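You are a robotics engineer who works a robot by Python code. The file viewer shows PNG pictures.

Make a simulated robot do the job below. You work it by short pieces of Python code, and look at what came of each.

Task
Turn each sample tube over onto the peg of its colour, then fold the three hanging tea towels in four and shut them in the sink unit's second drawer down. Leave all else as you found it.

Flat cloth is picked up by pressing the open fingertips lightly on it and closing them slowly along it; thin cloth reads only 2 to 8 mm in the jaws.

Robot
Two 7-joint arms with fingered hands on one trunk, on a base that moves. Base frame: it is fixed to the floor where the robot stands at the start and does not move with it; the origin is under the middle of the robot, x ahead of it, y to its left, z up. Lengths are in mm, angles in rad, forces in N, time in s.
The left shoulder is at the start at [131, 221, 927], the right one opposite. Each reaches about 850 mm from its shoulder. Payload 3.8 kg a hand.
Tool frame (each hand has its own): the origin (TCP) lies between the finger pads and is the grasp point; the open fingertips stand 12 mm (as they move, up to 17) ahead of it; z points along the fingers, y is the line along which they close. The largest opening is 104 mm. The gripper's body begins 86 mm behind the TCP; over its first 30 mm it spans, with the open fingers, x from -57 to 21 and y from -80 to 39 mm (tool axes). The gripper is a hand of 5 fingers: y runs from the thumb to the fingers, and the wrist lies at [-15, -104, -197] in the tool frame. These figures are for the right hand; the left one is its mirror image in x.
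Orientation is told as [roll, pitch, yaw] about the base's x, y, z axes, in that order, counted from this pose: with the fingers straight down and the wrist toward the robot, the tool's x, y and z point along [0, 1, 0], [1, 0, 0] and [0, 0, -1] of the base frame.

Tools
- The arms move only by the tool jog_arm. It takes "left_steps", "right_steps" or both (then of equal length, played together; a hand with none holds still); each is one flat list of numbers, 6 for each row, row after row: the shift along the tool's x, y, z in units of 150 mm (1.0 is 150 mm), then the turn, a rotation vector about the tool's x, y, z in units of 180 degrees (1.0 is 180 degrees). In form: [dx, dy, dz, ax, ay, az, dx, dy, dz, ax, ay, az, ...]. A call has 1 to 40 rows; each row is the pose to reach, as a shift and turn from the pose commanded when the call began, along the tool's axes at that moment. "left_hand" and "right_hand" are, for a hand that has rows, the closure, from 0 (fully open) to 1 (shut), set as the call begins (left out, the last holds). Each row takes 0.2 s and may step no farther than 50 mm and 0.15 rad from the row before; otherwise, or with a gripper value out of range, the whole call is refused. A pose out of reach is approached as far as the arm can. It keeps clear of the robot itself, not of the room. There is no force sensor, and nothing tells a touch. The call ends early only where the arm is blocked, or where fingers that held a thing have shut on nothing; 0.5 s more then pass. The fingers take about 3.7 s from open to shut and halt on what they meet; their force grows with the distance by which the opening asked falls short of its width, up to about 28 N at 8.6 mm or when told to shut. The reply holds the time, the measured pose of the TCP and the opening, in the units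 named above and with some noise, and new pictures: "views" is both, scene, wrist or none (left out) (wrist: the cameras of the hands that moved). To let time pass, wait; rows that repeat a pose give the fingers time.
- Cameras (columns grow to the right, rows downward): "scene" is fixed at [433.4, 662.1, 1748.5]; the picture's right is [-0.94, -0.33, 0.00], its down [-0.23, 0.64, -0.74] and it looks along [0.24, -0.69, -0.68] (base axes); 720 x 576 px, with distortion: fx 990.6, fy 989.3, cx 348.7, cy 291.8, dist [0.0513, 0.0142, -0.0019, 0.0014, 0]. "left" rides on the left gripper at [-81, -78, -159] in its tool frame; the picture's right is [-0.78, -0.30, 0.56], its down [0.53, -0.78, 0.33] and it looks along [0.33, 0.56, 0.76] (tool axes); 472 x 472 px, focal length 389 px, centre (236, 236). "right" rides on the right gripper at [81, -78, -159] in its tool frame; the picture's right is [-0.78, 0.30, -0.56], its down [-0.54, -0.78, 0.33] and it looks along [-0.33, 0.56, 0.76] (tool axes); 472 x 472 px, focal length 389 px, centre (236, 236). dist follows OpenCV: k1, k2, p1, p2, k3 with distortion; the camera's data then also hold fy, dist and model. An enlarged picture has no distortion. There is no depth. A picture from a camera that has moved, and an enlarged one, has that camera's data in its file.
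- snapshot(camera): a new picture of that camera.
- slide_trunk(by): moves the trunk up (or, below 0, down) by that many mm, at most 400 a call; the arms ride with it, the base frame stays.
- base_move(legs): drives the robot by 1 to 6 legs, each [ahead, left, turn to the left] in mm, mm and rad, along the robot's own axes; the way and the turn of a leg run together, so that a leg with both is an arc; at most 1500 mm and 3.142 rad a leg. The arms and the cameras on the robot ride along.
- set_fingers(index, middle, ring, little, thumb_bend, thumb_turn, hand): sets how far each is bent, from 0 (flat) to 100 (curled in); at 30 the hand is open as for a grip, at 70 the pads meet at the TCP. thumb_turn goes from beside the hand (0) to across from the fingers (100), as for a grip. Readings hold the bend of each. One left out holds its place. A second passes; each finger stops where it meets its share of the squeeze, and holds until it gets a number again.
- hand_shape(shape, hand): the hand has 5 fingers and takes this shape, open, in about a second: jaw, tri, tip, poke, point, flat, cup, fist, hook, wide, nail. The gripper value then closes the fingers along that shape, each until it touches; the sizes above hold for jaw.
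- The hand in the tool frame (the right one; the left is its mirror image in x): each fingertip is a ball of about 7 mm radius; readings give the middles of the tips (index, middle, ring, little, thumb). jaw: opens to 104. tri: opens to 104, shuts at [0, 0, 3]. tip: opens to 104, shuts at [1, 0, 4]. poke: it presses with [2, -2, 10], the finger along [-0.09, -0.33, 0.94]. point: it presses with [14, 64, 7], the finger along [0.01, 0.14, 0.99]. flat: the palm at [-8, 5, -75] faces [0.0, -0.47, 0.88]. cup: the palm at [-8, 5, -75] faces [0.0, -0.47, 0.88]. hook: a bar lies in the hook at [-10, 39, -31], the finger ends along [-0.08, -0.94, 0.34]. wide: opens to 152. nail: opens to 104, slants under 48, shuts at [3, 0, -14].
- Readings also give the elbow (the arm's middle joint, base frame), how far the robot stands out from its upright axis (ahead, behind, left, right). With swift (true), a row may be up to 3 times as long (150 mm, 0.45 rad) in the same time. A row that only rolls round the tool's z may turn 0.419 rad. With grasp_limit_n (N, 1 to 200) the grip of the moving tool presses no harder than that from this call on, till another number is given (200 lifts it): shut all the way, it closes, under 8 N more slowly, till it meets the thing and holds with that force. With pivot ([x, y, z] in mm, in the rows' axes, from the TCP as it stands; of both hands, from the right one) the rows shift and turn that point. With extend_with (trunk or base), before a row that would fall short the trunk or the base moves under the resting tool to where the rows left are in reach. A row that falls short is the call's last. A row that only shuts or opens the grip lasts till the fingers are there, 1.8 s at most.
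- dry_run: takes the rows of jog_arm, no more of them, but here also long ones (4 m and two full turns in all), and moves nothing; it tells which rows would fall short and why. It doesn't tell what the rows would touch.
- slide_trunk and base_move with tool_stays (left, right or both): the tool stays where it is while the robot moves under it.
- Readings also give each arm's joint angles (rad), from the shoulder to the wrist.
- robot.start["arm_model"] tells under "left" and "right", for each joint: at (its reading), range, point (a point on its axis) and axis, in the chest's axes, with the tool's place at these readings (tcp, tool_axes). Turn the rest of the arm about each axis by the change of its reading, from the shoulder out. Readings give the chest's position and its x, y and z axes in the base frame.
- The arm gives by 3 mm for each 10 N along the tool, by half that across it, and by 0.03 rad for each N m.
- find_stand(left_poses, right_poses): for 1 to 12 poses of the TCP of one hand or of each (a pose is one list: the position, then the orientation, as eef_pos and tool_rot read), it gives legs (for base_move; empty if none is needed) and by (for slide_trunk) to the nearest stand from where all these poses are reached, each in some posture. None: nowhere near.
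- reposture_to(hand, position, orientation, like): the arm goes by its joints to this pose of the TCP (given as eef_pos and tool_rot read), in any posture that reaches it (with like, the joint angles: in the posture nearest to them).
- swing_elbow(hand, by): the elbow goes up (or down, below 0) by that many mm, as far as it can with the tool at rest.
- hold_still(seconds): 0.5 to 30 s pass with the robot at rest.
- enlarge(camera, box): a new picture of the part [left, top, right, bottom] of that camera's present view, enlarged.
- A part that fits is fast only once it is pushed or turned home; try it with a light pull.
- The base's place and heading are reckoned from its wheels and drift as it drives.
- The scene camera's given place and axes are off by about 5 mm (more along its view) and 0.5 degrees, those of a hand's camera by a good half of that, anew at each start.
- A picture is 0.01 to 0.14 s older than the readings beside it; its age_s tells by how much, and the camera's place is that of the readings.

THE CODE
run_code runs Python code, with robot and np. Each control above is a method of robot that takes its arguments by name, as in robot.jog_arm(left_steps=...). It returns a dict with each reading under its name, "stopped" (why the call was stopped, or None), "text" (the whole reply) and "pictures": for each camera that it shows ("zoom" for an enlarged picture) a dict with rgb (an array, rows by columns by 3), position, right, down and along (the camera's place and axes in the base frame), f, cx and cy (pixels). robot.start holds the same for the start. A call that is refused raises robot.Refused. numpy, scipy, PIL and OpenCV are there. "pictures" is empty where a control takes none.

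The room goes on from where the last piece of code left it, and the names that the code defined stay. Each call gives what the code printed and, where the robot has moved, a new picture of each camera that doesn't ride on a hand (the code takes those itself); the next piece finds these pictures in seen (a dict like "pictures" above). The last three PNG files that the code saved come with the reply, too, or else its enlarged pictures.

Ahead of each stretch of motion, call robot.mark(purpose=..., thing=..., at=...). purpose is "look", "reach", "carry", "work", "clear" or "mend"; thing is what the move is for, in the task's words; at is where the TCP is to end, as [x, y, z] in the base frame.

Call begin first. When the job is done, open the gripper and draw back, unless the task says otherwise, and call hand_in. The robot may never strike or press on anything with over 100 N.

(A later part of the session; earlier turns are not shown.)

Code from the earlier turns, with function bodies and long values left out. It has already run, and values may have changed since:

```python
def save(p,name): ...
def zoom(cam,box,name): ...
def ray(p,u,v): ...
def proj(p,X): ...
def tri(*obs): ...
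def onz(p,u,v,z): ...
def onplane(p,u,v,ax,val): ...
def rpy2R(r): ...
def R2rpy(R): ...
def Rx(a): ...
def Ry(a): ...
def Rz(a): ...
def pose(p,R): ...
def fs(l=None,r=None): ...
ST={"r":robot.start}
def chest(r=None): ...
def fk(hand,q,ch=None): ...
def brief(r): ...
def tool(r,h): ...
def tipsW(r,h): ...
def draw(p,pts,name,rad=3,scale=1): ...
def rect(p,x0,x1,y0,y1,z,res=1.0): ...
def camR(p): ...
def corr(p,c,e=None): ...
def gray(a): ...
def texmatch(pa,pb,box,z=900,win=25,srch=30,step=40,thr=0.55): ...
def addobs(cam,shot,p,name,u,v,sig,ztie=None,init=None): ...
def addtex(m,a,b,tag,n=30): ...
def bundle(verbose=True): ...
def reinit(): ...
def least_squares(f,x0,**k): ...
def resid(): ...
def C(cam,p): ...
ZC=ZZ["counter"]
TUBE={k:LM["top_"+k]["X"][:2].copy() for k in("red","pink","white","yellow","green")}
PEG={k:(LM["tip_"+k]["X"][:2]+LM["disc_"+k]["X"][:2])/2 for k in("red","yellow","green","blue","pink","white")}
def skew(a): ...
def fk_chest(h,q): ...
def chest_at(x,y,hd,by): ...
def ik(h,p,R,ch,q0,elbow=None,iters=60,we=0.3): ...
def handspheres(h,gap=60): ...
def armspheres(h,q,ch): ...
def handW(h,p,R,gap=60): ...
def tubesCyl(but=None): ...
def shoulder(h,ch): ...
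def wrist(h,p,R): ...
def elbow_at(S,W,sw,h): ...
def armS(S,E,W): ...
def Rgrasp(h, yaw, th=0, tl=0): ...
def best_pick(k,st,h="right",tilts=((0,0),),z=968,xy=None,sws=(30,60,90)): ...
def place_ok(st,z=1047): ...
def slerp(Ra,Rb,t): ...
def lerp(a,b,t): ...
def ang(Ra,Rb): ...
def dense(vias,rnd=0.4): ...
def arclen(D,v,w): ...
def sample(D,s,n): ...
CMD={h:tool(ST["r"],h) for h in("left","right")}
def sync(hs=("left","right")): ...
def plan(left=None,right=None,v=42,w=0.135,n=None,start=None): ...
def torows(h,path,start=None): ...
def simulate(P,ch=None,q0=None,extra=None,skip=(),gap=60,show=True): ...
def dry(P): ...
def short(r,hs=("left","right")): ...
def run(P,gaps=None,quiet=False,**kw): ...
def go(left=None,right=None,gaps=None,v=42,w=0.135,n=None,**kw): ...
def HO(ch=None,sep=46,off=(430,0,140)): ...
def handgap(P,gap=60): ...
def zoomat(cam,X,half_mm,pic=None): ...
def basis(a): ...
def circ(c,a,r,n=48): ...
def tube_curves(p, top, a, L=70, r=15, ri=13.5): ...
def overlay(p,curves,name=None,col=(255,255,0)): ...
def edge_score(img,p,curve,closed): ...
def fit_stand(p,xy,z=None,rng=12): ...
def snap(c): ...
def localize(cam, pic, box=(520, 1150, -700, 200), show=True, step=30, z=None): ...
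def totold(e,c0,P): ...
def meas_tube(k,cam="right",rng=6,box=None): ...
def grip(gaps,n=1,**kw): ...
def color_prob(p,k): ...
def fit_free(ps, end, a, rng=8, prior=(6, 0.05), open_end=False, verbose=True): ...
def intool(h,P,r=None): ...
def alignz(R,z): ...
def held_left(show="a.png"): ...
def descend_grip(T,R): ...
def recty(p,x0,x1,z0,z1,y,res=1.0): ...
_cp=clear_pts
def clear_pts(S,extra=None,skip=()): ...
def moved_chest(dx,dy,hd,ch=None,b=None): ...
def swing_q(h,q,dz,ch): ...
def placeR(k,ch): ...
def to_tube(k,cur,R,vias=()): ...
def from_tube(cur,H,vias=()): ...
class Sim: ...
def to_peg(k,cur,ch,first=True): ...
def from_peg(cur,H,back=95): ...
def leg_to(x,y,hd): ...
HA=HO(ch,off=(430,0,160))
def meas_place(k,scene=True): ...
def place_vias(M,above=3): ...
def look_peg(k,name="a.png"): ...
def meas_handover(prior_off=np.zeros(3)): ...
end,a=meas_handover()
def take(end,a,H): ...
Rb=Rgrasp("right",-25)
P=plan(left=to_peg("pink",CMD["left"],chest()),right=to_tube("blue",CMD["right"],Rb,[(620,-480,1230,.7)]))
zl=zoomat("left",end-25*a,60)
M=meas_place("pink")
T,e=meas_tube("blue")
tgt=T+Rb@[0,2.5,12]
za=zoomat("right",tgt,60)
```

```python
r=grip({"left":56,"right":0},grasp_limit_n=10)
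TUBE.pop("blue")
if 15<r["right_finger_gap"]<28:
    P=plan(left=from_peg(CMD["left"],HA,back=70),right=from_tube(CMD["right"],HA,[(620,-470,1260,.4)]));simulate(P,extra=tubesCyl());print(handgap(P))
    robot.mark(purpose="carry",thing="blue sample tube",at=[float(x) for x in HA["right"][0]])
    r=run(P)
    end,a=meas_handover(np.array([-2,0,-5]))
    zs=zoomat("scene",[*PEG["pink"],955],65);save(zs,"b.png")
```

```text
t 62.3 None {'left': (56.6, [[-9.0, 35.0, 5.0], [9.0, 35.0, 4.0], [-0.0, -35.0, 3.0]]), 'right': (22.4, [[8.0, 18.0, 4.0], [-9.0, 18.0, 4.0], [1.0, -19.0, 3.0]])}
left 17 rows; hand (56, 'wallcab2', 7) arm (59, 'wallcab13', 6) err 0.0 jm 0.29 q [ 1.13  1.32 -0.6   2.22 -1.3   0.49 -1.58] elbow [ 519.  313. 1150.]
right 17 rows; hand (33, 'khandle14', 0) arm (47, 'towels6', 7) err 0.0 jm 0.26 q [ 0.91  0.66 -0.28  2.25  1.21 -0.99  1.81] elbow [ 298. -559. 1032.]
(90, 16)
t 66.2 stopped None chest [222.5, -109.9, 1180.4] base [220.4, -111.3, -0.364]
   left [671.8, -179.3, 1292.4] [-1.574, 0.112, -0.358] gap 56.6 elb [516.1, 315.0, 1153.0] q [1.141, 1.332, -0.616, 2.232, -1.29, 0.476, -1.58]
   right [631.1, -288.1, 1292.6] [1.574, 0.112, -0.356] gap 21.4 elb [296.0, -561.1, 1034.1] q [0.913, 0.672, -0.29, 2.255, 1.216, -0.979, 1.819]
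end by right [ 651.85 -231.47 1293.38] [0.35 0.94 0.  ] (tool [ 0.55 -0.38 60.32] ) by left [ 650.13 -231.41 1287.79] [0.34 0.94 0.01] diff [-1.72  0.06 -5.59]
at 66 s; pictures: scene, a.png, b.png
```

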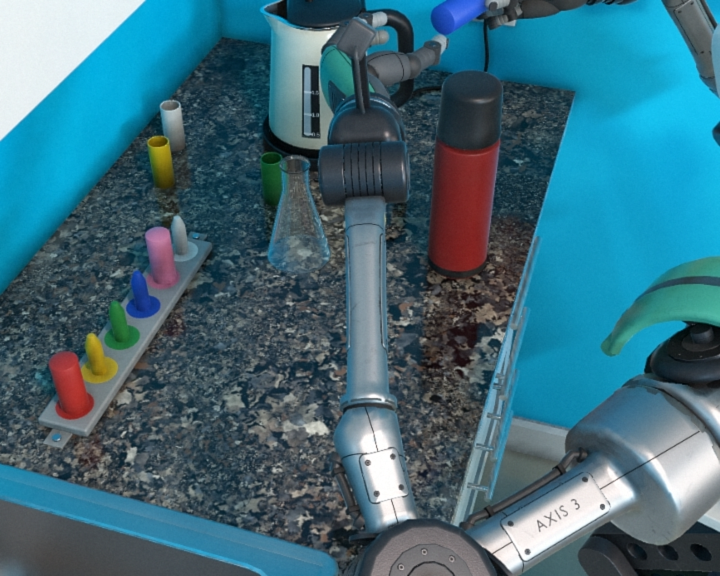

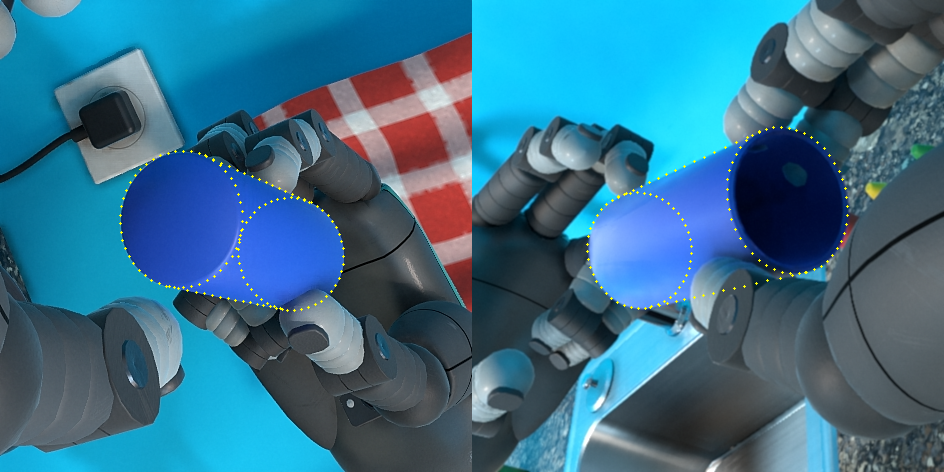

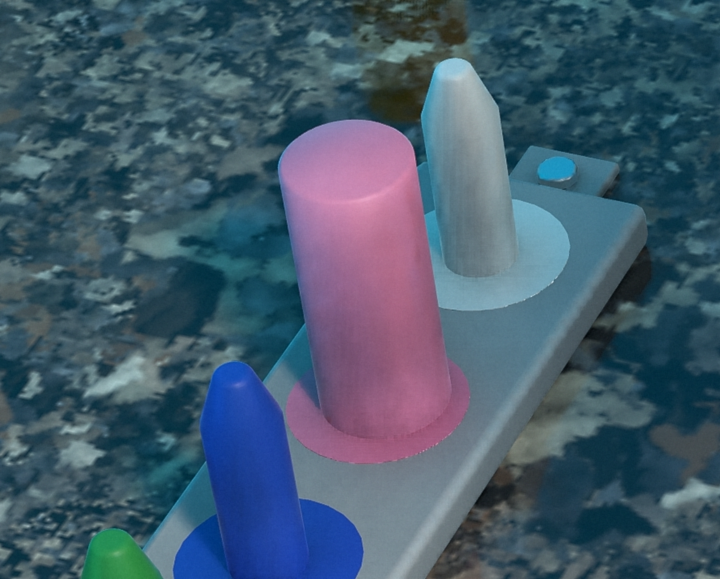

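```python
r=take(end,a,HA)
zl=zoomat("left",end-25*a,60);save(zl,"a.png")
def clear_pts(S,extra=None,skip=()):
    best=_cp(S,extra,skip)
    a=S[:,1]+700;b=1120-S[:,2];d1=np.where((a>0)&(b>0),np.hypot(a,b),np.maximum(a,b))-S[:,3]
    v=np.stack([800-S[:,0],1400-S[:,2],-5-S[:,1]],1);d2=np.where((v>0).any(1),np.linalg.norm(np.maximum(v,0),axis=1),v.max(1))-S[:,3]
    for n,d in(("towels",d1),("wallcab",d2)):
        if n not in skip and d.min()<best[0]:best=(round(float(d.min())),n+str(int(d.argmin())))
    return best
def chest_at(x,y,hd,by):
    pit=np.radians(np.interp(by,[0,150,210,300,414],[25.45,10.54,6.34,2,0]))
    Cc=Rz(hd)@Ry(pit);w=Rz(hd)@np.array([-29,0,672.5+by])+[x,y,0]
    return w+300*Cc[:,2],Cc
for (fy,fh,by) in((-190,60,330),(-220,60,350)):
    chF=chest_at(222,fy,np.radians(fh),by);print("F",fy,fh,by,shoulder("right",chF))
    s=Sim(chF);s.swing("right",150);HF=HO(chF,off=(430,0,160))
    Ry_=Rgrasp("right",-25);Rw_=Rgrasp("right",-35)
    def far(k,R,cur): 
        h=np.array([*TUBE[k],1040.]);return [(np.array([760,-60,1290]),slerp(cur[1],R,.5)),(np.array([*(TUBE[k]+[-70,45]),1130]),R),(h,R)]
    s.go("to yellow",right=far("yellow",Ry_,s.cur["right"]))
    s.go("down",right=[([*TUBE["yellow"],968],Ry_)],but="yellow")
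    s.go("back",right=[([*TUBE["yellow"],1060],Ry_,30)]+far("yellow",Ry_,HF["right"])[1::-1]+[HF["right"]],but="yellow")
    s.go("to white",right=far("white",Rw_,s.cur["right"]),but="yellow")
    s.go("down",right=[([*TUBE["white"],968],Rw_)],but="all")
```

```text
t 69.6 None {'left': (19.5, [[-8.0, 14.0, 4.0], [8.0, 16.0, 3.0], [0.0, -22.0, 3.0]])}
F -190 60 330 [ 422.54 -284.65 1301.38]
swing right [ 714. -305. 1327.] (94, 'thermos3')
to yellow: right 23 rows; hand (36, 'back14', 22) arm (89, 'thermos4', 22) err 0.0 jm 0.2 q [ 1.25  1.72 -1.5   1.18  1.12 -1.01  1.17] elbow [ 670. -442. 1308.]
down: right 3 rows; hand (12, 't_white24', 2) arm (77, 'thermos4', 2) err 0.0 jm 0.86 q [ 1.16  1.63 -1.64  1.09  1.16 -0.82  1.28] elbow [ 682. -422. 1294.]
back: right 25 rows; hand (21, 't_white24', 0) arm (81, 'thermos4', 0) err 0.0 jm 0.19 q [ 1.74  1.21 -1.26  2.26  1.39 -0.37  2.09] elbow [ 714. -307. 1330.]
to white: right 25 rows; hand (14, 'back14', 24) arm (81, 'thermos4', 24) err 0.0 jm 0.18 q [ 1.32  1.66 -1.6   0.84  1.23 -0.96  1.05] elbow [ 679. -428. 1300.]
down: right 3 rows; hand (14, 'back14', 0) arm (41, 'kettle12', 2) err 0.0 jm 0.67 q [ 1.19  1.53 -1.78  0.71  1.44 -0.76  1.1 ] elbow [ 691. -401. 1280.]
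F -220 60 350 [ 421.63 -316.24 1321.67]
swing right [ 713. -337. 1348.] (114, 'thermos3')
to yellow: right 23 rows; hand (36, 'back14', 22) arm (108, 'thermos4', 22) err 0.0 jm 0.21 q [ 1.23  1.64 -1.52  1.16  1.09 -1.01  1.25] elbow [ 680. -456. 1320.]
down: right 3 rows; hand (12, 't_white24', 2) arm (76, 'kettle11', 2) err 0.0 jm 0.93 q [ 1.13  1.54 -1.64  1.05  1.13 -0.83  1.35] elbow [ 691. -432. 1303.]
back: right 25 rows; hand (21, 't_white24', 0) arm (85, 'kettle11', 0) err 0.0 jm 0.2 q [ 1.75  1.21 -1.26  2.26  1.39 -0.37  2.09] elbow [ 713. -339. 1351.]
to white: right 25 rows; hand (14, 'back14', 24) arm (90, 'kettle12', 24) err 0.0 jm 0.19 q [ 1.29  1.6  -1.62  0.86  1.21 -0.96  1.14] elbow [ 685. -446. 1314.]
down: right 3 rows; hand (14, 'back14', 0) arm (41, 'kettle12', 2) err 0.0 jm 0.66 q [ 1.14  1.46 -1.77  0.69  1.41 -0.76  1.18] elbow [ 696. -415. 1290.]
at 70 s; pictures: scene, a.png
```

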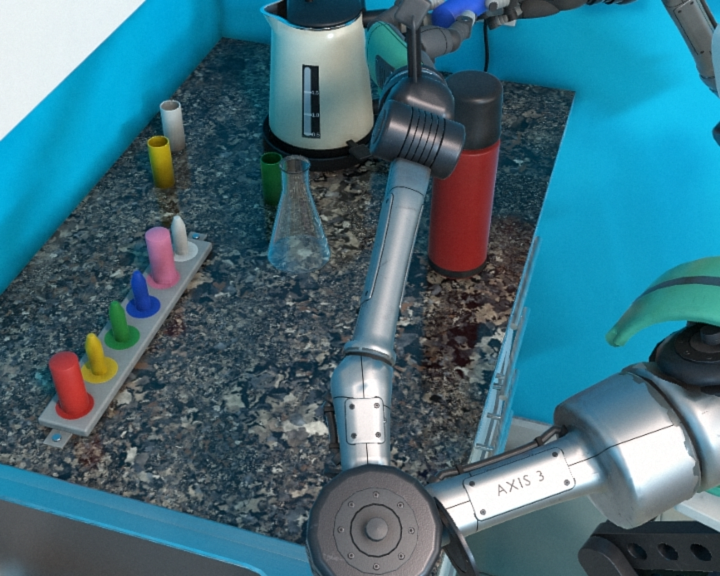

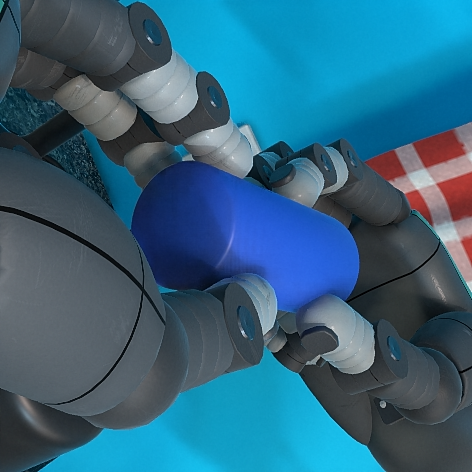

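```python
robot.mark(purpose="clear",thing="blue sample tube",at=[float(x) for x in CMD["right"][0]])
r=grip({"right":54})
pr,RR=CMD["right"];back=pr-RR[:,2]*60+RR[:,1]*25
Pl=plan(left=to_peg("blue",CMD["left"],chest()));N=len(Pl["left"])
Pr=plan(right=[(pr-RR[:,2]*40,RR),(back,RR)])["right"];P={"left":Pl["left"],"right":Pr+[Pr[-1]]*(N-len(Pr))}
simulate(P,extra=tubesCyl())
robot.mark(purpose="carry",thing="blue sample tube",at=[966,-94,982])
r=run(P)
M=meas_place("blue")
```

```text
t 71.4 None {'right': (53.8, [[8.0, 34.0, 4.0], [-9.0, 34.0, 4.0], [0.0, -35.0, 4.0]])}
left 16 rows; hand (51, 'wallcab0', 11) arm (51, 'wallcab13', 11) err 0.0 jm 0.25 q [ 1.56  0.65 -1.1   1.14 -2.2   1.35 -2.54] elbow [ 624.  142. 1159.]
right 16 rows; hand (60, 'thermos22', 0) arm (102, 'towels6', 1) err 0.0 jm 0.26 q [ 0.83  0.75 -0.15  2.15  1.44 -0.97  1.59] elbow [ 267. -573. 1034.]
t 75.1 stopped None chest [222.5, -109.9, 1180.4] base [220.4, -111.2, -0.364]
   left [965.1, -93.0, 1056.1] [0.0, 0.0, -0.167] gap 20.8 elb [624.0, 143.0, 1157.0] q [1.55, 0.653, -1.086, 1.157, -2.21, 1.36, -2.536]
   right [632.9, -353.0, 1289.4] [1.573, 0.111, -0.354] gap 53.8 elb [267.8, -571.0, 1032.0] q [0.829, 0.745, -0.141, 2.15, 1.445, -0.977, 1.592]
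left n 37 pose error [-3.48  5.54  1.31 -0.69  0.63  5.44] med res 0.19
mouth: left only [961.22 -85.5  997.09] [ 0.01 -0.02 -1.  ] both [959.77 -86.87 999.96] [ 0.01 -0.02 -1.  ] peg tip [966.31 -94.18 976.51] tool [ 0.03 -1.38 57.35] [-0.02  0.02  1.  ]
at 75 s; pictures: scene, a.png
```

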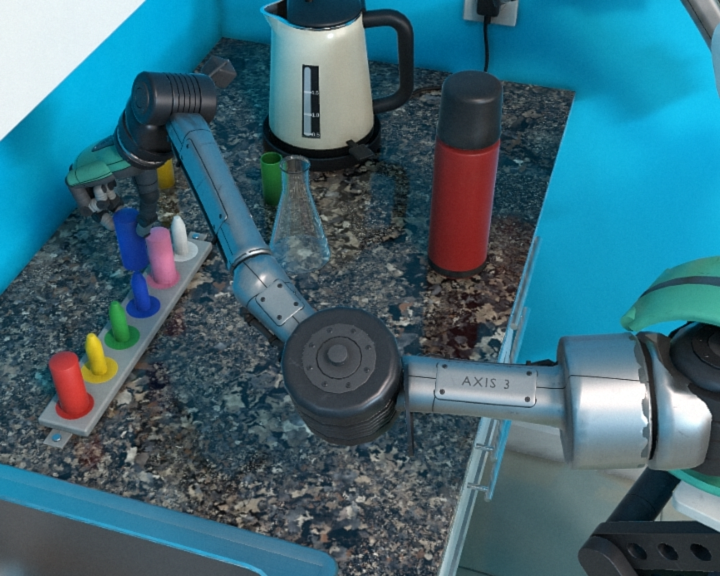

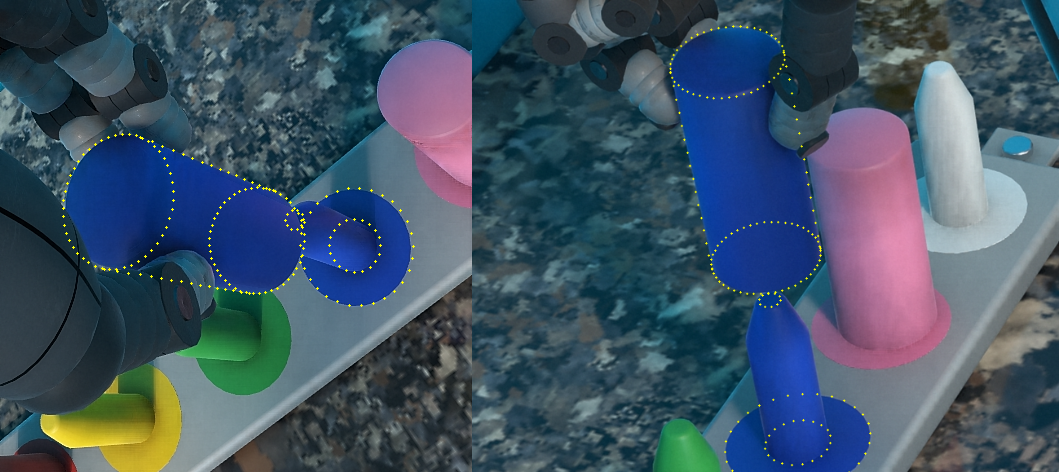

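```python
r=go(left=place_vias(M),v=13);look_peg("blue")
```

```text
t 77.1 stopped None chest [222.7, -110.0, 1180.4] base [220.4, -111.3, -0.364]
   left [971.1, -100.3, 981.2] [0.017, 0.017, -0.166] gap 21.1 elb [622.8, 136.1, 1131.0] q [1.452, 0.628, -1.14, 1.115, -2.25, 1.243, -2.503]
at 77 s; pictures: scene, a.png
```

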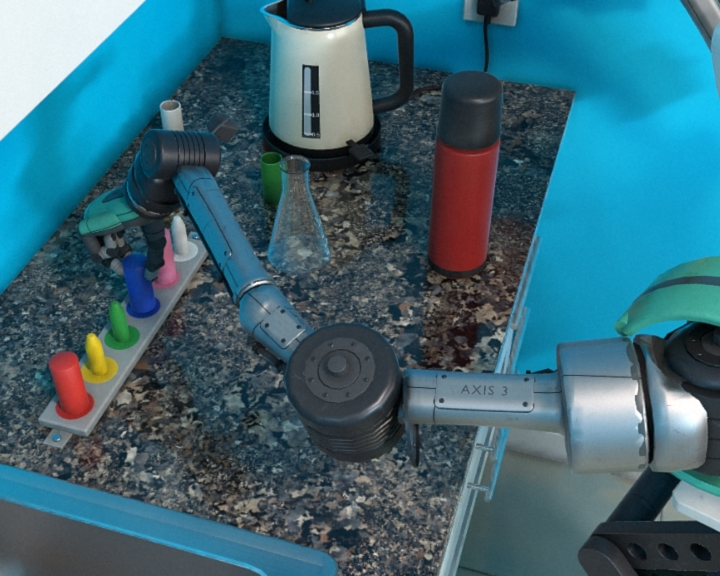

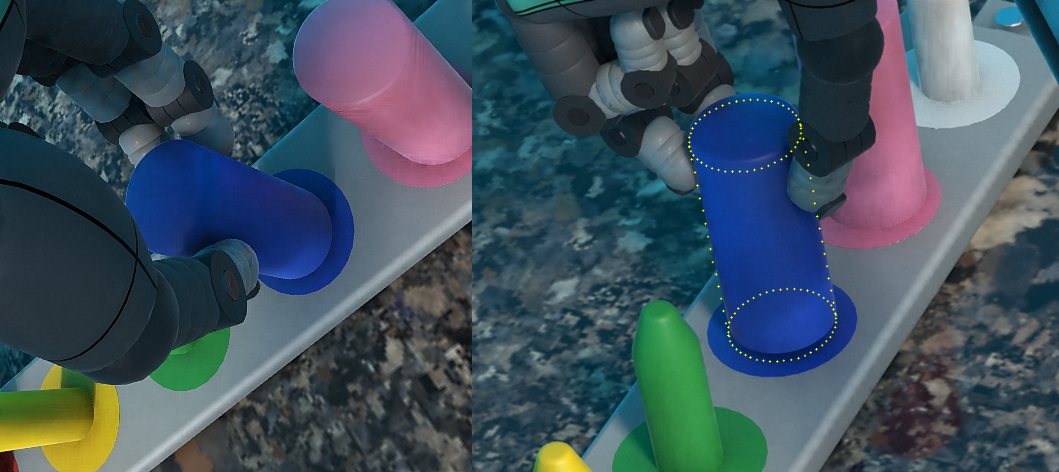

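```python
robot.mark(purpose="clear",thing="blue sample tube",at=[971,-100,1056])
r=grip({"left":56})
r=go(left=from_peg(CMD["left"],HA,back=70))
robot.mark(purpose="reach",thing="yellow sample tube",at=[1067,-347,968])
r=robot.slide_trunk(by=125);short(r);sync();print(r["chest axes"],r["trunk travel left (down, up)"])
dz=float(r["chest position"][2]+15-r["right_elbow"][2])
r=robot.swing_elbow(hand="right",by=dz);short(r);sync()
def sweep(leg,n=12):
    bx,by_,bh=ST["r"]["robot x, y, heading"];out=[]
    for t in np.linspace(0,1,n):
        th=leg[2]*t;V=t*np.eye(2) if abs(th)<1e-4 else t*np.array([[np.sin(th),-(1-np.cos(th))],[1-np.cos(th),np.sin(th)]])/th
        d=Rz(bh)[:2,:2]@V@np.array(leg[:2]);ch=moved_chest(bx+d[0],by_+d[1],bh+th);c=[]
        for h in CMD:
            q=ST["r"][h+"_joint angles"];c+=[clear_pts(armspheres(h,q,ch)),clear_pts(handW(h,*fk(h,q,ch)[:2]))]
        out.append((round(bx+d[0]),round(by_+d[1]),round(np.degrees(bh+th)),min(c)))
    return out
lg=leg_to(222,-200,np.radians(60));print(lg,sweep(lg))
print(fs(r=[pose([1094,-437,968],Rgrasp("right",-35))]))
```

```text
t 79.1 None {'left': (56.0, [[-8.0, 35.0, 5.0], [8.0, 36.0, 4.0], [-1.0, -37.0, 3.0]])}
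t 82.8 stopped None chest [222.6, -109.9, 1180.4] base [220.4, -111.2, -0.364]
   left [672.2, -179.4, 1292.5] [-1.573, 0.108, -0.358] gap 56.0 elb [517.8, 313.1, 1147.0] q [1.091, 1.312, -0.557, 2.231, -1.311, 0.499, -1.574]
t 84.9 stopped None chest [197.4, -100.6, 1307.0] base [220.4, -111.2, -0.364]
   left [672.3, -178.9, 1416.4] [-1.573, 0.108, -0.358] gap 56.0 elb [516.8, 291.9, 1237.8] q [0.876, 1.126, -0.419, 2.145, -1.431, 0.628, -1.593]
   right [633.3, -352.9, 1413.3] [1.571, 0.105, -0.361] gap 53.8 elb [257.0, -555.1, 1160.0] q [0.764, 0.7, -0.18, 2.063, 1.429, -0.969, 1.52]
[[0.936, -0.3516, -0.0181], [0.3517, 0.9361, 0.0], [0.0169, -0.0063, 0.9998]] [-378.0, 79.0]
t 87.1 stopped None chest [197.3, -100.4, 1308.5] base [220.4, -111.3, -0.364]
   left [672.3, -179.1, 1416.6] [-1.571, 0.11, -0.358] gap 56.0 elb [515.8, 291.9, 1239.0] q [0.874, 1.126, -0.419, 2.143, -1.431, 0.628, -1.595]
   right [633.1, -352.8, 1413.7] [1.569, 0.107, -0.354] gap 53.8 elb [170.0, -614.1, 1321.0] q [1.63, 1.264, -1.306, 2.058, 2.077, -0.347, 1.319]
[-30.690395784851177, -91.51813026139554, 1.4111975511965977] [(220, -111, -21, (34, 'towels6')), (215, -118, -14, (24, 'towels6')), (211, -126, -6, (23, 'towels6')), (208, -134, 1, (28, 'towels6')), (206, -143, 9, (42, 'towels6')), (205, -152, 16, (63, 'towels6')), (205, -160, 23, (81, 'wallcab14')), (206, -169, 31, (77, 'wallcab13')), (209, -177, 38, (96, 'wallcab12')), (212, -186, 45, (107, 'thermos4')), (217, -193, 53, (95, 'thermos4')), (222, -200, 60, (94, 'thermos3'))]
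{'legs': [[75.0, -75.0, 0.0], [0.0, 0.0, 1.047]], 'by': -200.0}
at 87 s; pictures: scene
```

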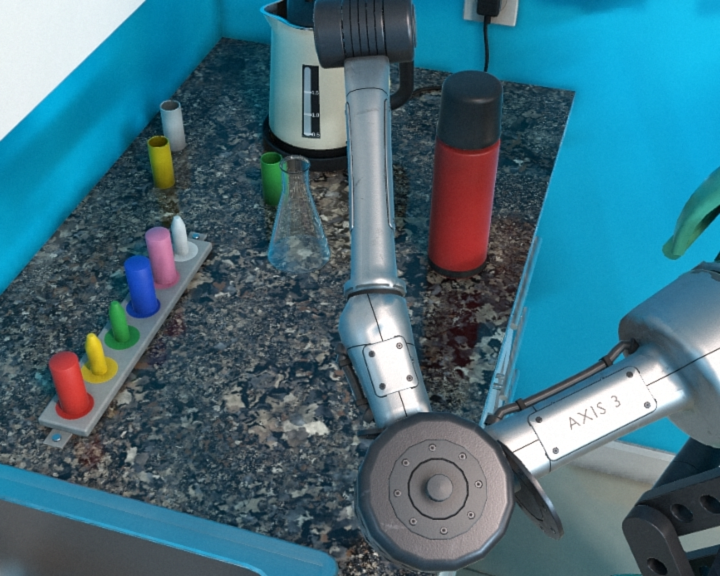

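```python
keep=ST["r"];tmp=dict(keep);bx,by_,bh=keep["robot x, y, heading"];tmp["robot x, y, heading"]=[bx,by_,bh+0.45]
ST["r"]=tmp;lg=leg_to(243,-175,np.radians(53));ST["r"]=keep;print(lg)
r=robot.base_move(legs=[[0,0,0.45],lg]);short(r);sync()
HF=HO(chest(),off=(430,0,160))
Ry_=Rgrasp("right",-20);Rw_=Rgrasp("right",-35)
def far(k,R,cur): 
    h=np.array([*TUBE[k],1040.]);return [(np.array([800,-110,1270]),slerp(cur[1],R,.55)),(np.array([*(TUBE[k]+[-70,45]),1120]),R),(h+[-4,0,0],R)]
P=plan(right=far("yellow",Ry_,CMD["right"]));simulate(P,extra=tubesCyl());o=dry(P)
R7=snap("right");L7=snap("left")
```

```text
[-11.405355294585599, -68.67366656579809, 0.8390245035569945]
t 91.0 stopped None chest [230.3, -194.0, 1308.2] base [239.7, -177.1, 0.941]
   left [432.0, 242.3, 1416.9] [-1.571, 0.11, 0.944] gap 56.0 elb [-63.8, 217.0, 1238.9] q [0.878, 1.126, -0.421, 2.145, -1.433, 0.63, -1.59]
   right [589.4, 159.2, 1414.4] [1.569, 0.113, 0.939] gap 53.8 elb [718.0, -358.0, 1322.0] q [1.646, 1.267, -1.318, 2.063, 2.046, -0.347, 1.361]
right 21 rows; hand (39, 'back14', 20) arm (79, 'wallcab13', 0) err 0.0 jm 0.36 q [ 1.32  1.67 -1.55  1.28  1.08 -0.99  1.13] elbow [ 670. -464. 1308.]
DRY: every row is in reach
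at 91 s; pictures: scene, right.png, left.png
```

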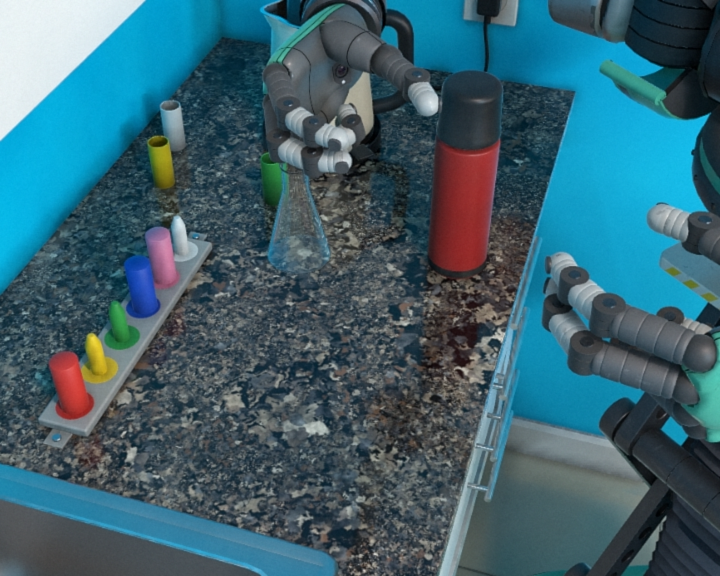

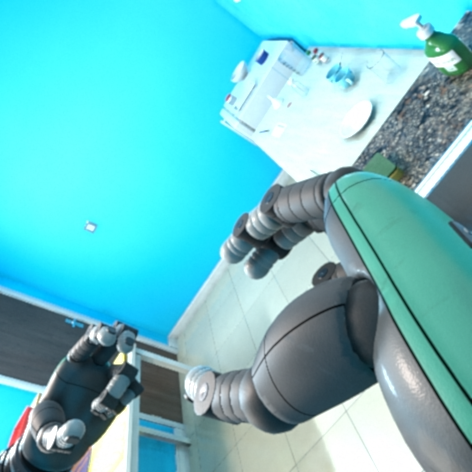

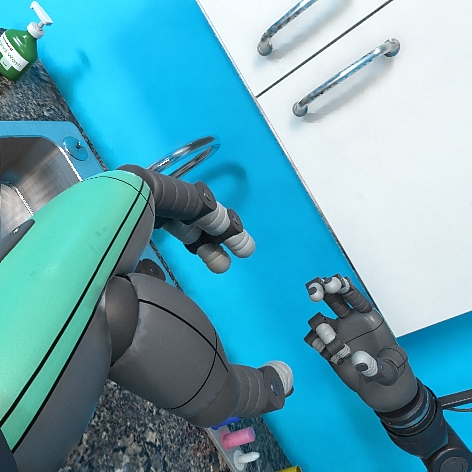

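```python
Sx=C("scene",robot.snapshot(camera="scene")["pictures"]["scene"])
draw(Sx,np.vstack([tipsW(ST["r"],"left"),tipsW(ST["r"],"right")]),"a.png",rad=2)
for h,uv in(("right",(426,103)),("left",(664,217))):
    t=tipsW(ST["r"],h)[4];print(h,t,onz(Sx,*uv,t[2]-(6 if h=="right" else 0))-t)
print("cupboard corner",onz(C("left",L7),397,337,1408),onplane(C("left",L7),397,337,0,820))
eL=localize("left",L7,(520,1150,-300,200))
```

```text
right [ 566.15  133.36 1418.32] [ 3.85 -9.07 -6.  ]
left [ 413.37  210.95 1421.51] [ 1.6  -1.64  0.  ]
cupboard corner [ 802.87   31.85 1408.  ] [ 820.     23.98 1404.95]
left n 28 pose error [  5.48   3.04  -2.77   1.84   0.29 -20.5 ] med res 0.08
at 91 s; pictures: a.png
```

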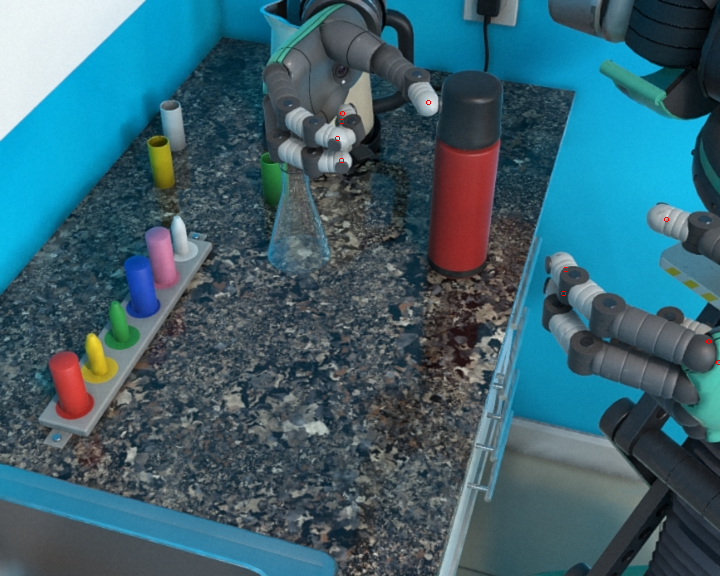

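```python
def shift(V,d): return [(v[0]+np.array(d),)+tuple(v[1:]) for v in V]
P=plan(right=shift(far("yellow",Ry_,CMD["right"]),[2,10,4]))
r=run(P)
T,e=meas_tube("yellow",box=(760,1150,-520,20));R8=snap("right")
```

```text
t 96.2 stopped None chest [230.3, -194.8, 1308.4] base [239.6, -177.1, 0.941]
   right [1065.4, -337.8, 1043.9] [0.002, 0.002, -0.349] gap 53.8 elb [673.1, -460.0, 1309.0] q [1.246, 1.653, -1.464, 1.271, 1.077, -1.004, 1.136]
right n 17 pose error [ -8.1  -13.99  -4.86   2.55  -0.4  -29.26] med res 0.29
yellow in map [1068.04 -347.27] was [1067.34 -347.26] told [1078.89 -332.21  984.96]
at 96 s; pictures: scene, m.png, right.png
```

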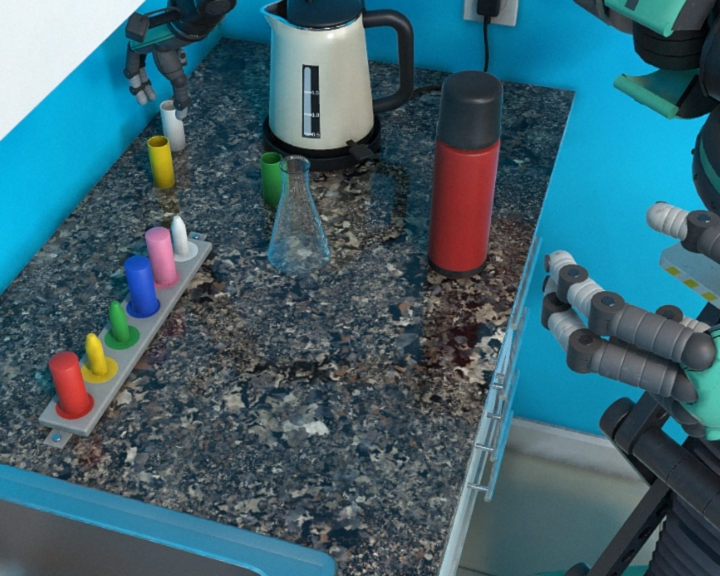

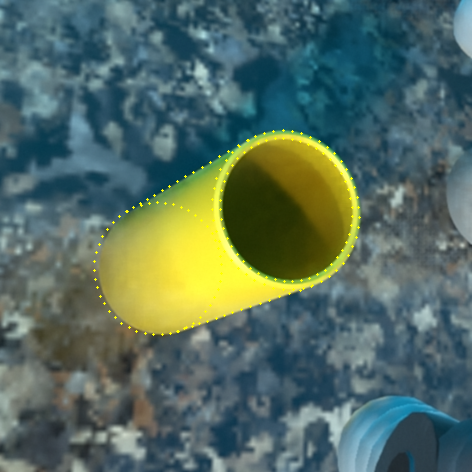

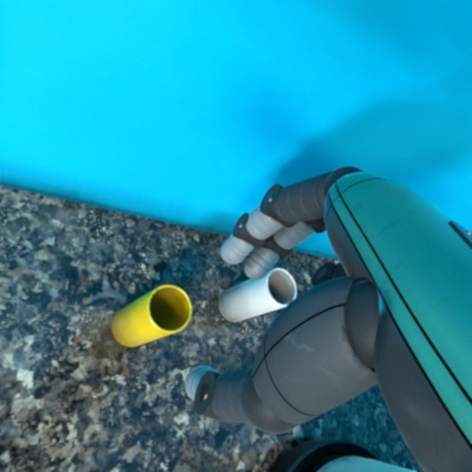

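```python
Ty,ey=T,e
Tw,ew=meas_tube("white",box=(760,1150,-520,20))
c=corr(C("right",R8),np.zeros(6),ey);print("wall",onz(c,5,184,ZC),onz(c,225,233,ZC))
tgt=Ty+Ry_@[0,2,12]
r=go(right=[(tgt+[0,0,42],Ry_,12),(tgt,Ry_)],v=22)
r=grip({"right":0},grasp_limit_n=10)
za=zoomat("right",tgt,60);save(za,"a.png")
```

```text
right n 17 pose error [ -8.09 -13.93  -4.87   2.37  -0.39 -29.3 ] med res 0.29
white in map [1094.97 -438.03] was [1093.95 -437.5 ] told [1108.47 -422.16  985.16]
wall [1159.03 -246.33  910.42] [1164.05 -430.78  910.42]
t 97.5 stopped None chest [230.4, -194.8, 1308.4] base [239.6, -177.1, 0.941]
   right [1080.2, -333.1, 972.6] [0.002, 0.004, -0.347] gap 53.8 elb [692.1, -428.1, 1288.2] q [1.134, 1.508, -1.539, 1.082, 1.112, -0.827, 1.185]
t 99.7 None {'right': (22.1, [[10.0, 16.0, 3.0], [-9.0, 16.0, 4.0], [0.0, -20.0, 3.0]])}
at 100 s; pictures: scene, m.png, a.png
```

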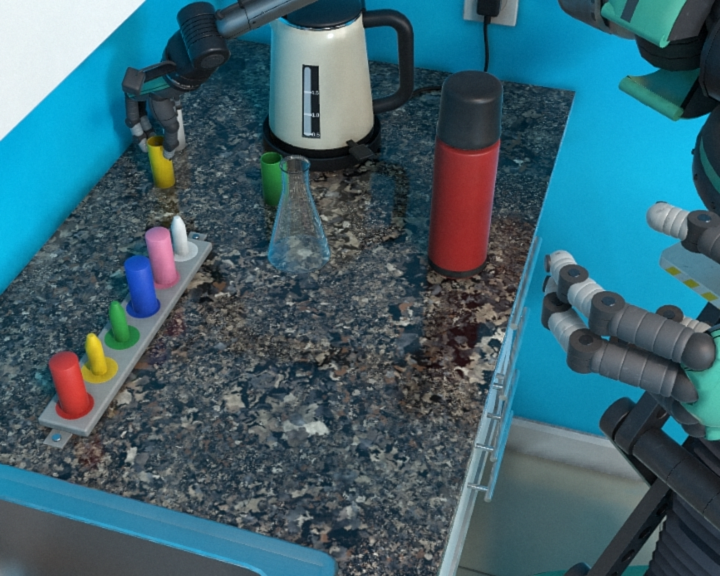

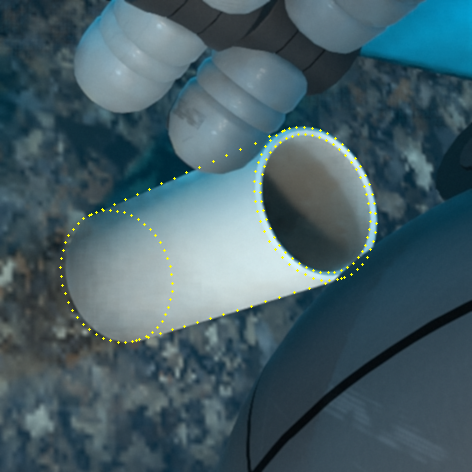

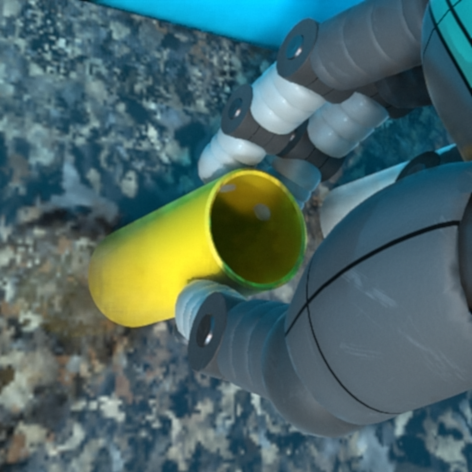

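```python
OFF=np.array([12,15,5.])
def simmap(P,off=None,**k):
    off=OFF if off is None else off
    c,Cc=chest();return simulate({h:[(p-off,R) for p,R in pa] for h,pa in P.items()},ch=(c-off,Cc),**k)
Vy=shift(far("yellow",Ry_,HF["right"]),OFF)
pre=(HF["right"][0]-HF["right"][1][:,2]*70,HF["right"][1])
P=plan(right=[(tgt+[0,0,100],Ry_,45),Vy[0],pre+(40,),HF["right"]]);TUBE.pop("yellow")
simmap(P,extra=tubesCyl(),gap=30);o=dry(P)
robot.mark(purpose="carry",thing="yellow sample tube",at=[float(x) for x in HF["right"][0]])
r=run(P)
end,a=meas_handover(np.array([0,0,-5]))
```

```text
right 24 rows; hand (28, 't_white24', 0) arm (74, 'kettle11', 0) err 0.0 jm 0.26 q [ 1.81  1.21 -1.33  2.25  1.39 -0.35  2.1 ] elbow [ 706. -362. 1338.]
DRY: every row is in reach
t 105.6 stopped None chest [230.2, -194.7, 1308.4] base [239.6, -177.1, 0.941]
   right [502.3, 142.3, 1460.4] [1.573, 0.014, 0.943] gap 22.7 elb [718.0, -349.0, 1346.0] q [1.845, 1.22, -1.368, 2.26, 1.368, -0.335, 2.124]
end by right [ 453.62  176.6  1461.91] [-0.81  0.58  0.  ] (tool [ 1.36 -0.86 59.55] ) by left [ 457.73  174.32 1456.67] [-0.81  0.58  0.01] diff [ 4.11 -2.28 -5.24]
at 106 s; pictures: scene, a.png
```

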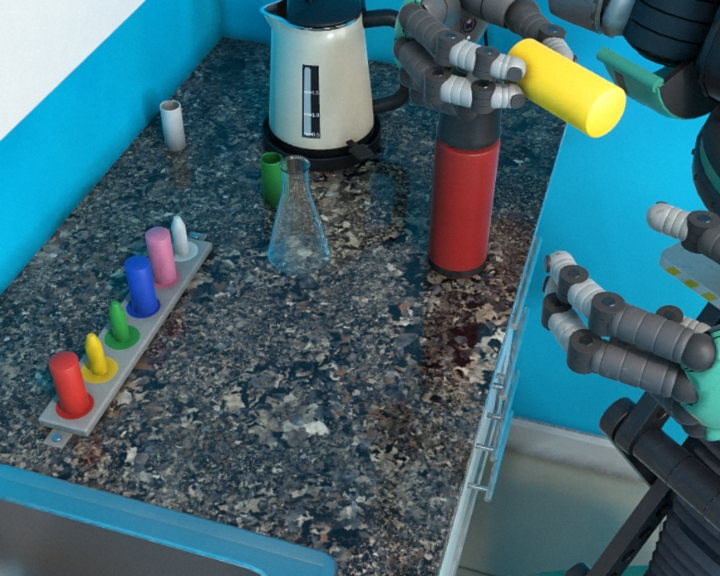

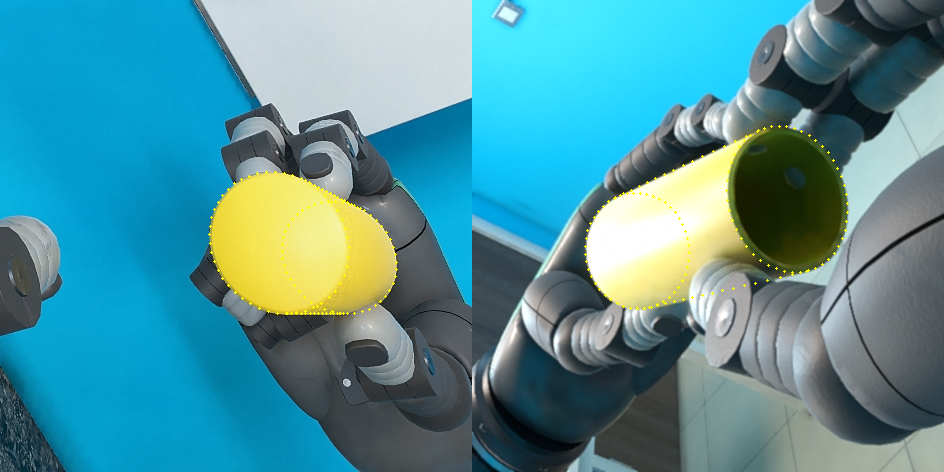

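```python
def take(end,a,H,back=35):
    Rl=alignz(H["left"][1],-a);tl=end+Rl@[0,3,12]
    r=go(left=[(tl-Rl[:,2]*back,Rl),(tl,Rl)],v=25,quiet=True)
    return grip({"left":0},grasp_limit_n=10)
robot.mark(purpose="reach",thing="yellow sample tube",at=[float(x) for x in HF["left"][0]])
r=take(end,a,HF,48);short(r)
zl=zoomat("left",end-25*a,60);save(zl,"a.png")
OFF=np.array([13.5,16,5])
pr,RR=CMD["right"];Vw=shift(far("white",Rw_,CMD["right"]),OFF)
P=plan(right=[(pr-RR[:,2]*70,RR,35)]+Vw);qq=simmap(P,gap=54);o=dry(P)
P2=plan(right=[(Tw+Rw_@[0,2,12],Rw_)],start={"right":P["right"][-1]});simmap(P2,q0=qq,gap=54,skip=("counter",))
```

```text
t 109.6 None {'left': (21.1, [[-9.0, 14.0, 4.0], [9.0, 14.0, 4.0], [0.0, -23.0, 3.0]])}
t 109.6 stopped None chest [230.2, -194.8, 1308.4] base [239.6, -177.1, 0.941]
   left [467.7, 169.8, 1457.5] [-1.566, 0.019, 0.944] gap 21.1 elb [-13.0, 240.9, 1247.0] q [1.105, 0.969, -0.557, 2.257, -1.84, 0.7, -1.201]
   right [502.2, 142.3, 1460.4] [1.573, 0.014, 0.943] gap 21.4 elb [718.0, -349.0, 1346.0] q [1.845, 1.218, -1.367, 2.26, 1.367, -0.335, 2.124]
right 24 rows; hand (20, 'back14', 23) arm (83, 'thermos4', 23) err 0.0 jm 0.26 q [ 1.34  1.54 -1.55  0.88  1.14 -1.02  1.1 ] elbow [ 677. -448. 1294.]
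DRY: every row is in reach
right 3 rows; hand (13, 'back14', 2) arm (37, 'kettle11', 2) err 0.0 jm 0.63 q [ 1.18  1.39 -1.65  0.67  1.31 -0.83  1.1 ] elbow [ 690. -414. 1268.]
at 110 s; pictures: scene, a.png
```

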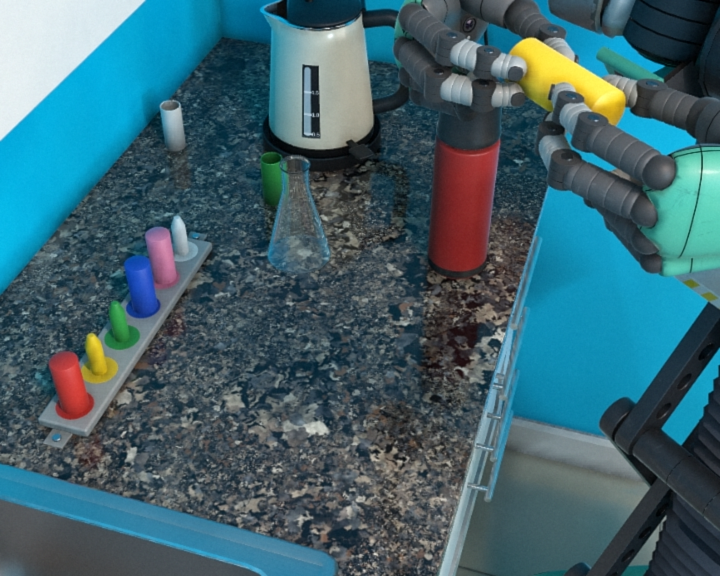

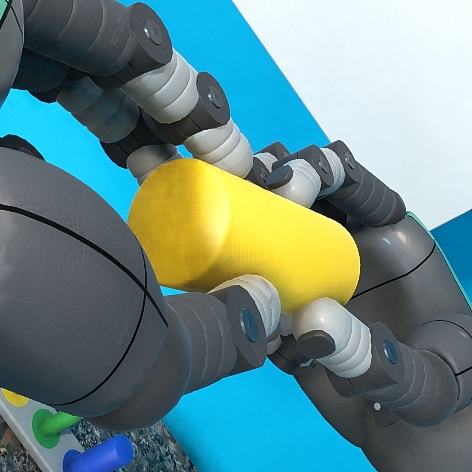

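```python
robot.mark(purpose="clear",thing="yellow sample tube",at=[float(x) for x in pr-RR[:,2]*70])
r=grip({"right":52})
robot.mark(purpose="reach",thing="white sample tube",at=[1108,-422,973])
r=run(P)
T,e=meas_tube("white",box=(760,1150,-600,20));R9=snap("right")
zs=zoomat("scene",[1060,-420,1060],150);save(zs,"b.png")
```

```text
t 111.4 None {'right': (51.5, [[8.0, 33.0, 4.0], [-9.0, 33.0, 4.0], [-0.0, -35.0, 3.0]])}
t 116.8 stopped None chest [230.0, -194.9, 1308.2] base [239.6, -177.1, 0.941]
   right [1102.1, -422.7, 1044.5] [-0.002, 0.002, -0.611] gap 51.8 elb [688.9, -434.0, 1298.1] q [1.272, 1.541, -1.487, 0.885, 1.136, -1.025, 1.098]
right n 8 pose error [ -9.03 -14.91  -4.62  -0.02  -0.31 -30.35] med res 0.28
white in map [1095.28 -437.58] was [1093.95 -437.5 ] told [1107.6  -422.1   984.49]
at 117 s; pictures: scene, m.png, right.png, b.png
```

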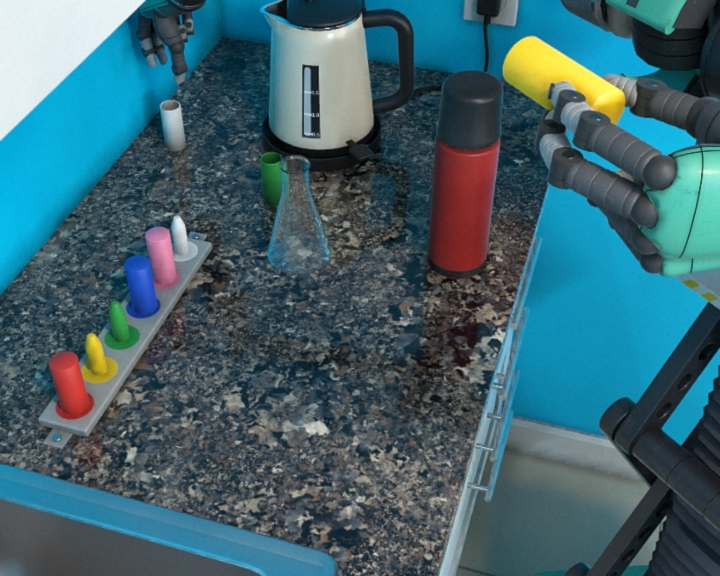

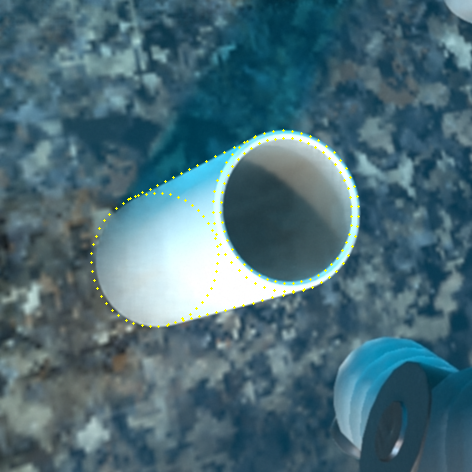

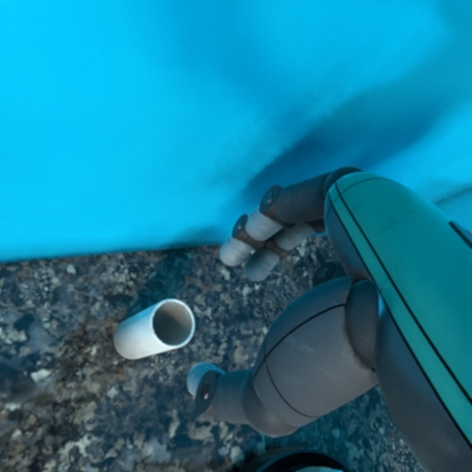

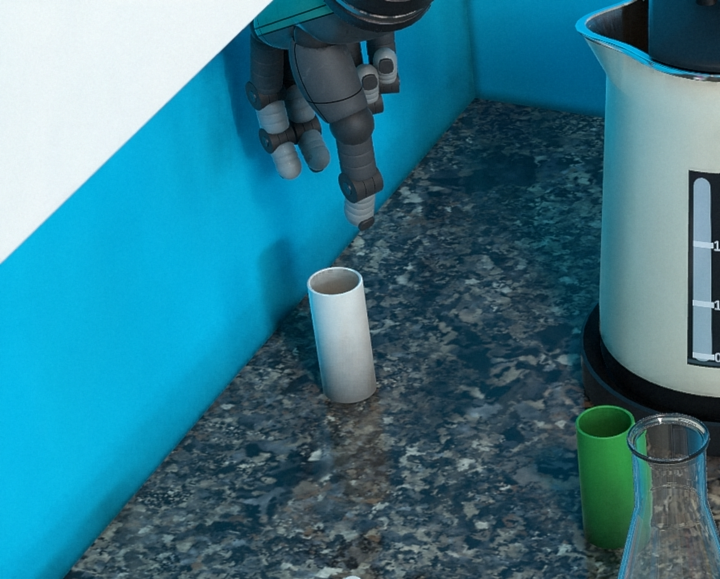

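```python
tgt=T+Rw_@[0,2,12]
r=go(right=[(tgt+[0,0,42],Rw_,12),(tgt,Rw_)],v=22)
r=grip({"right":0},grasp_limit_n=10)
za=zoomat("right",tgt,60);save(za,"a.png")
Vw=shift(far("white",Rw_,HF["right"]),OFF);TUBE.pop("white")
pre=(HF["right"][0]-HF["right"][1][:,2]*110-[0,0,40],HF["right"][1])
P=plan(right=[(tgt+[-4,0,70],Rw_,30),Vw[1],(np.array([820,-120,1290.]),Vw[0][1]),pre]);simmap(P,gap=30);o=dry(P)
if 15<r["right_finger_gap"]<28:
    robot.mark(purpose="carry",thing="white sample tube",at=[float(x) for x in pre[0]])
    r=run(P)
    lg=leg_to(235,-105,np.radians(-20));print(lg,sweep(lg))
```

```text
t 118.9 stopped None chest [230.3, -194.8, 1308.2] base [239.6, -177.1, 0.941]
   right [1109.1, -423.1, 972.1] [0.002, 0.001, -0.611] gap 51.8 elb [703.0, -401.0, 1272.0] q [1.108, 1.396, -1.55, 0.679, 1.278, -0.834, 1.105]
t 121.0 None {'right': (20.5, [[9.0, 15.0, 4.0], [-9.0, 15.0, 4.0], [0.0, -22.0, 3.0]])}
right 23 rows; hand (19, 'back13', 0) arm (48, 'kettle11', 0) err 0.0 jm 0.26 q [ 1.84  1.56 -1.49  2.24  2.48 -0.34  0.91] elbow [ 673. -455. 1313.]
DRY: every row is in reach
t 126.8 stopped None chest [230.2, -194.8, 1308.2] base [239.6, -177.1, 0.941]
   right [591.5, 77.9, 1420.7] [1.569, 0.019, 0.944] gap 19.8 elb [686.1, -439.2, 1317.9] q [1.81, 1.562, -1.457, 2.243, 2.475, -0.347, 0.923]
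[17.84072718476112, 75.42968572133222, -1.2900658503988658] [(240, -177, 54, (96, 'thermos3')), (235, -171, 47, (104, 'wallcab12')), (232, -165, 40, (94, 'wallcab13')), (229, -159, 34, (89, 'towels6')), (227, -152, 27, (60, 'towels6')), (226, -145, 20, (37, 'towels6')), (225, -138, 14, (21, 'towels6')), (226, -131, 7, (11, 'towels6')), (227, -124, 0, (8, 'towels6')), (229, -118, -7, (12, 'towels6')), (231, -111, -13, (23, 'towels6')), (235, -105, -20, (41, 'towels6'))]
at 127 s; pictures: scene, a.png
```

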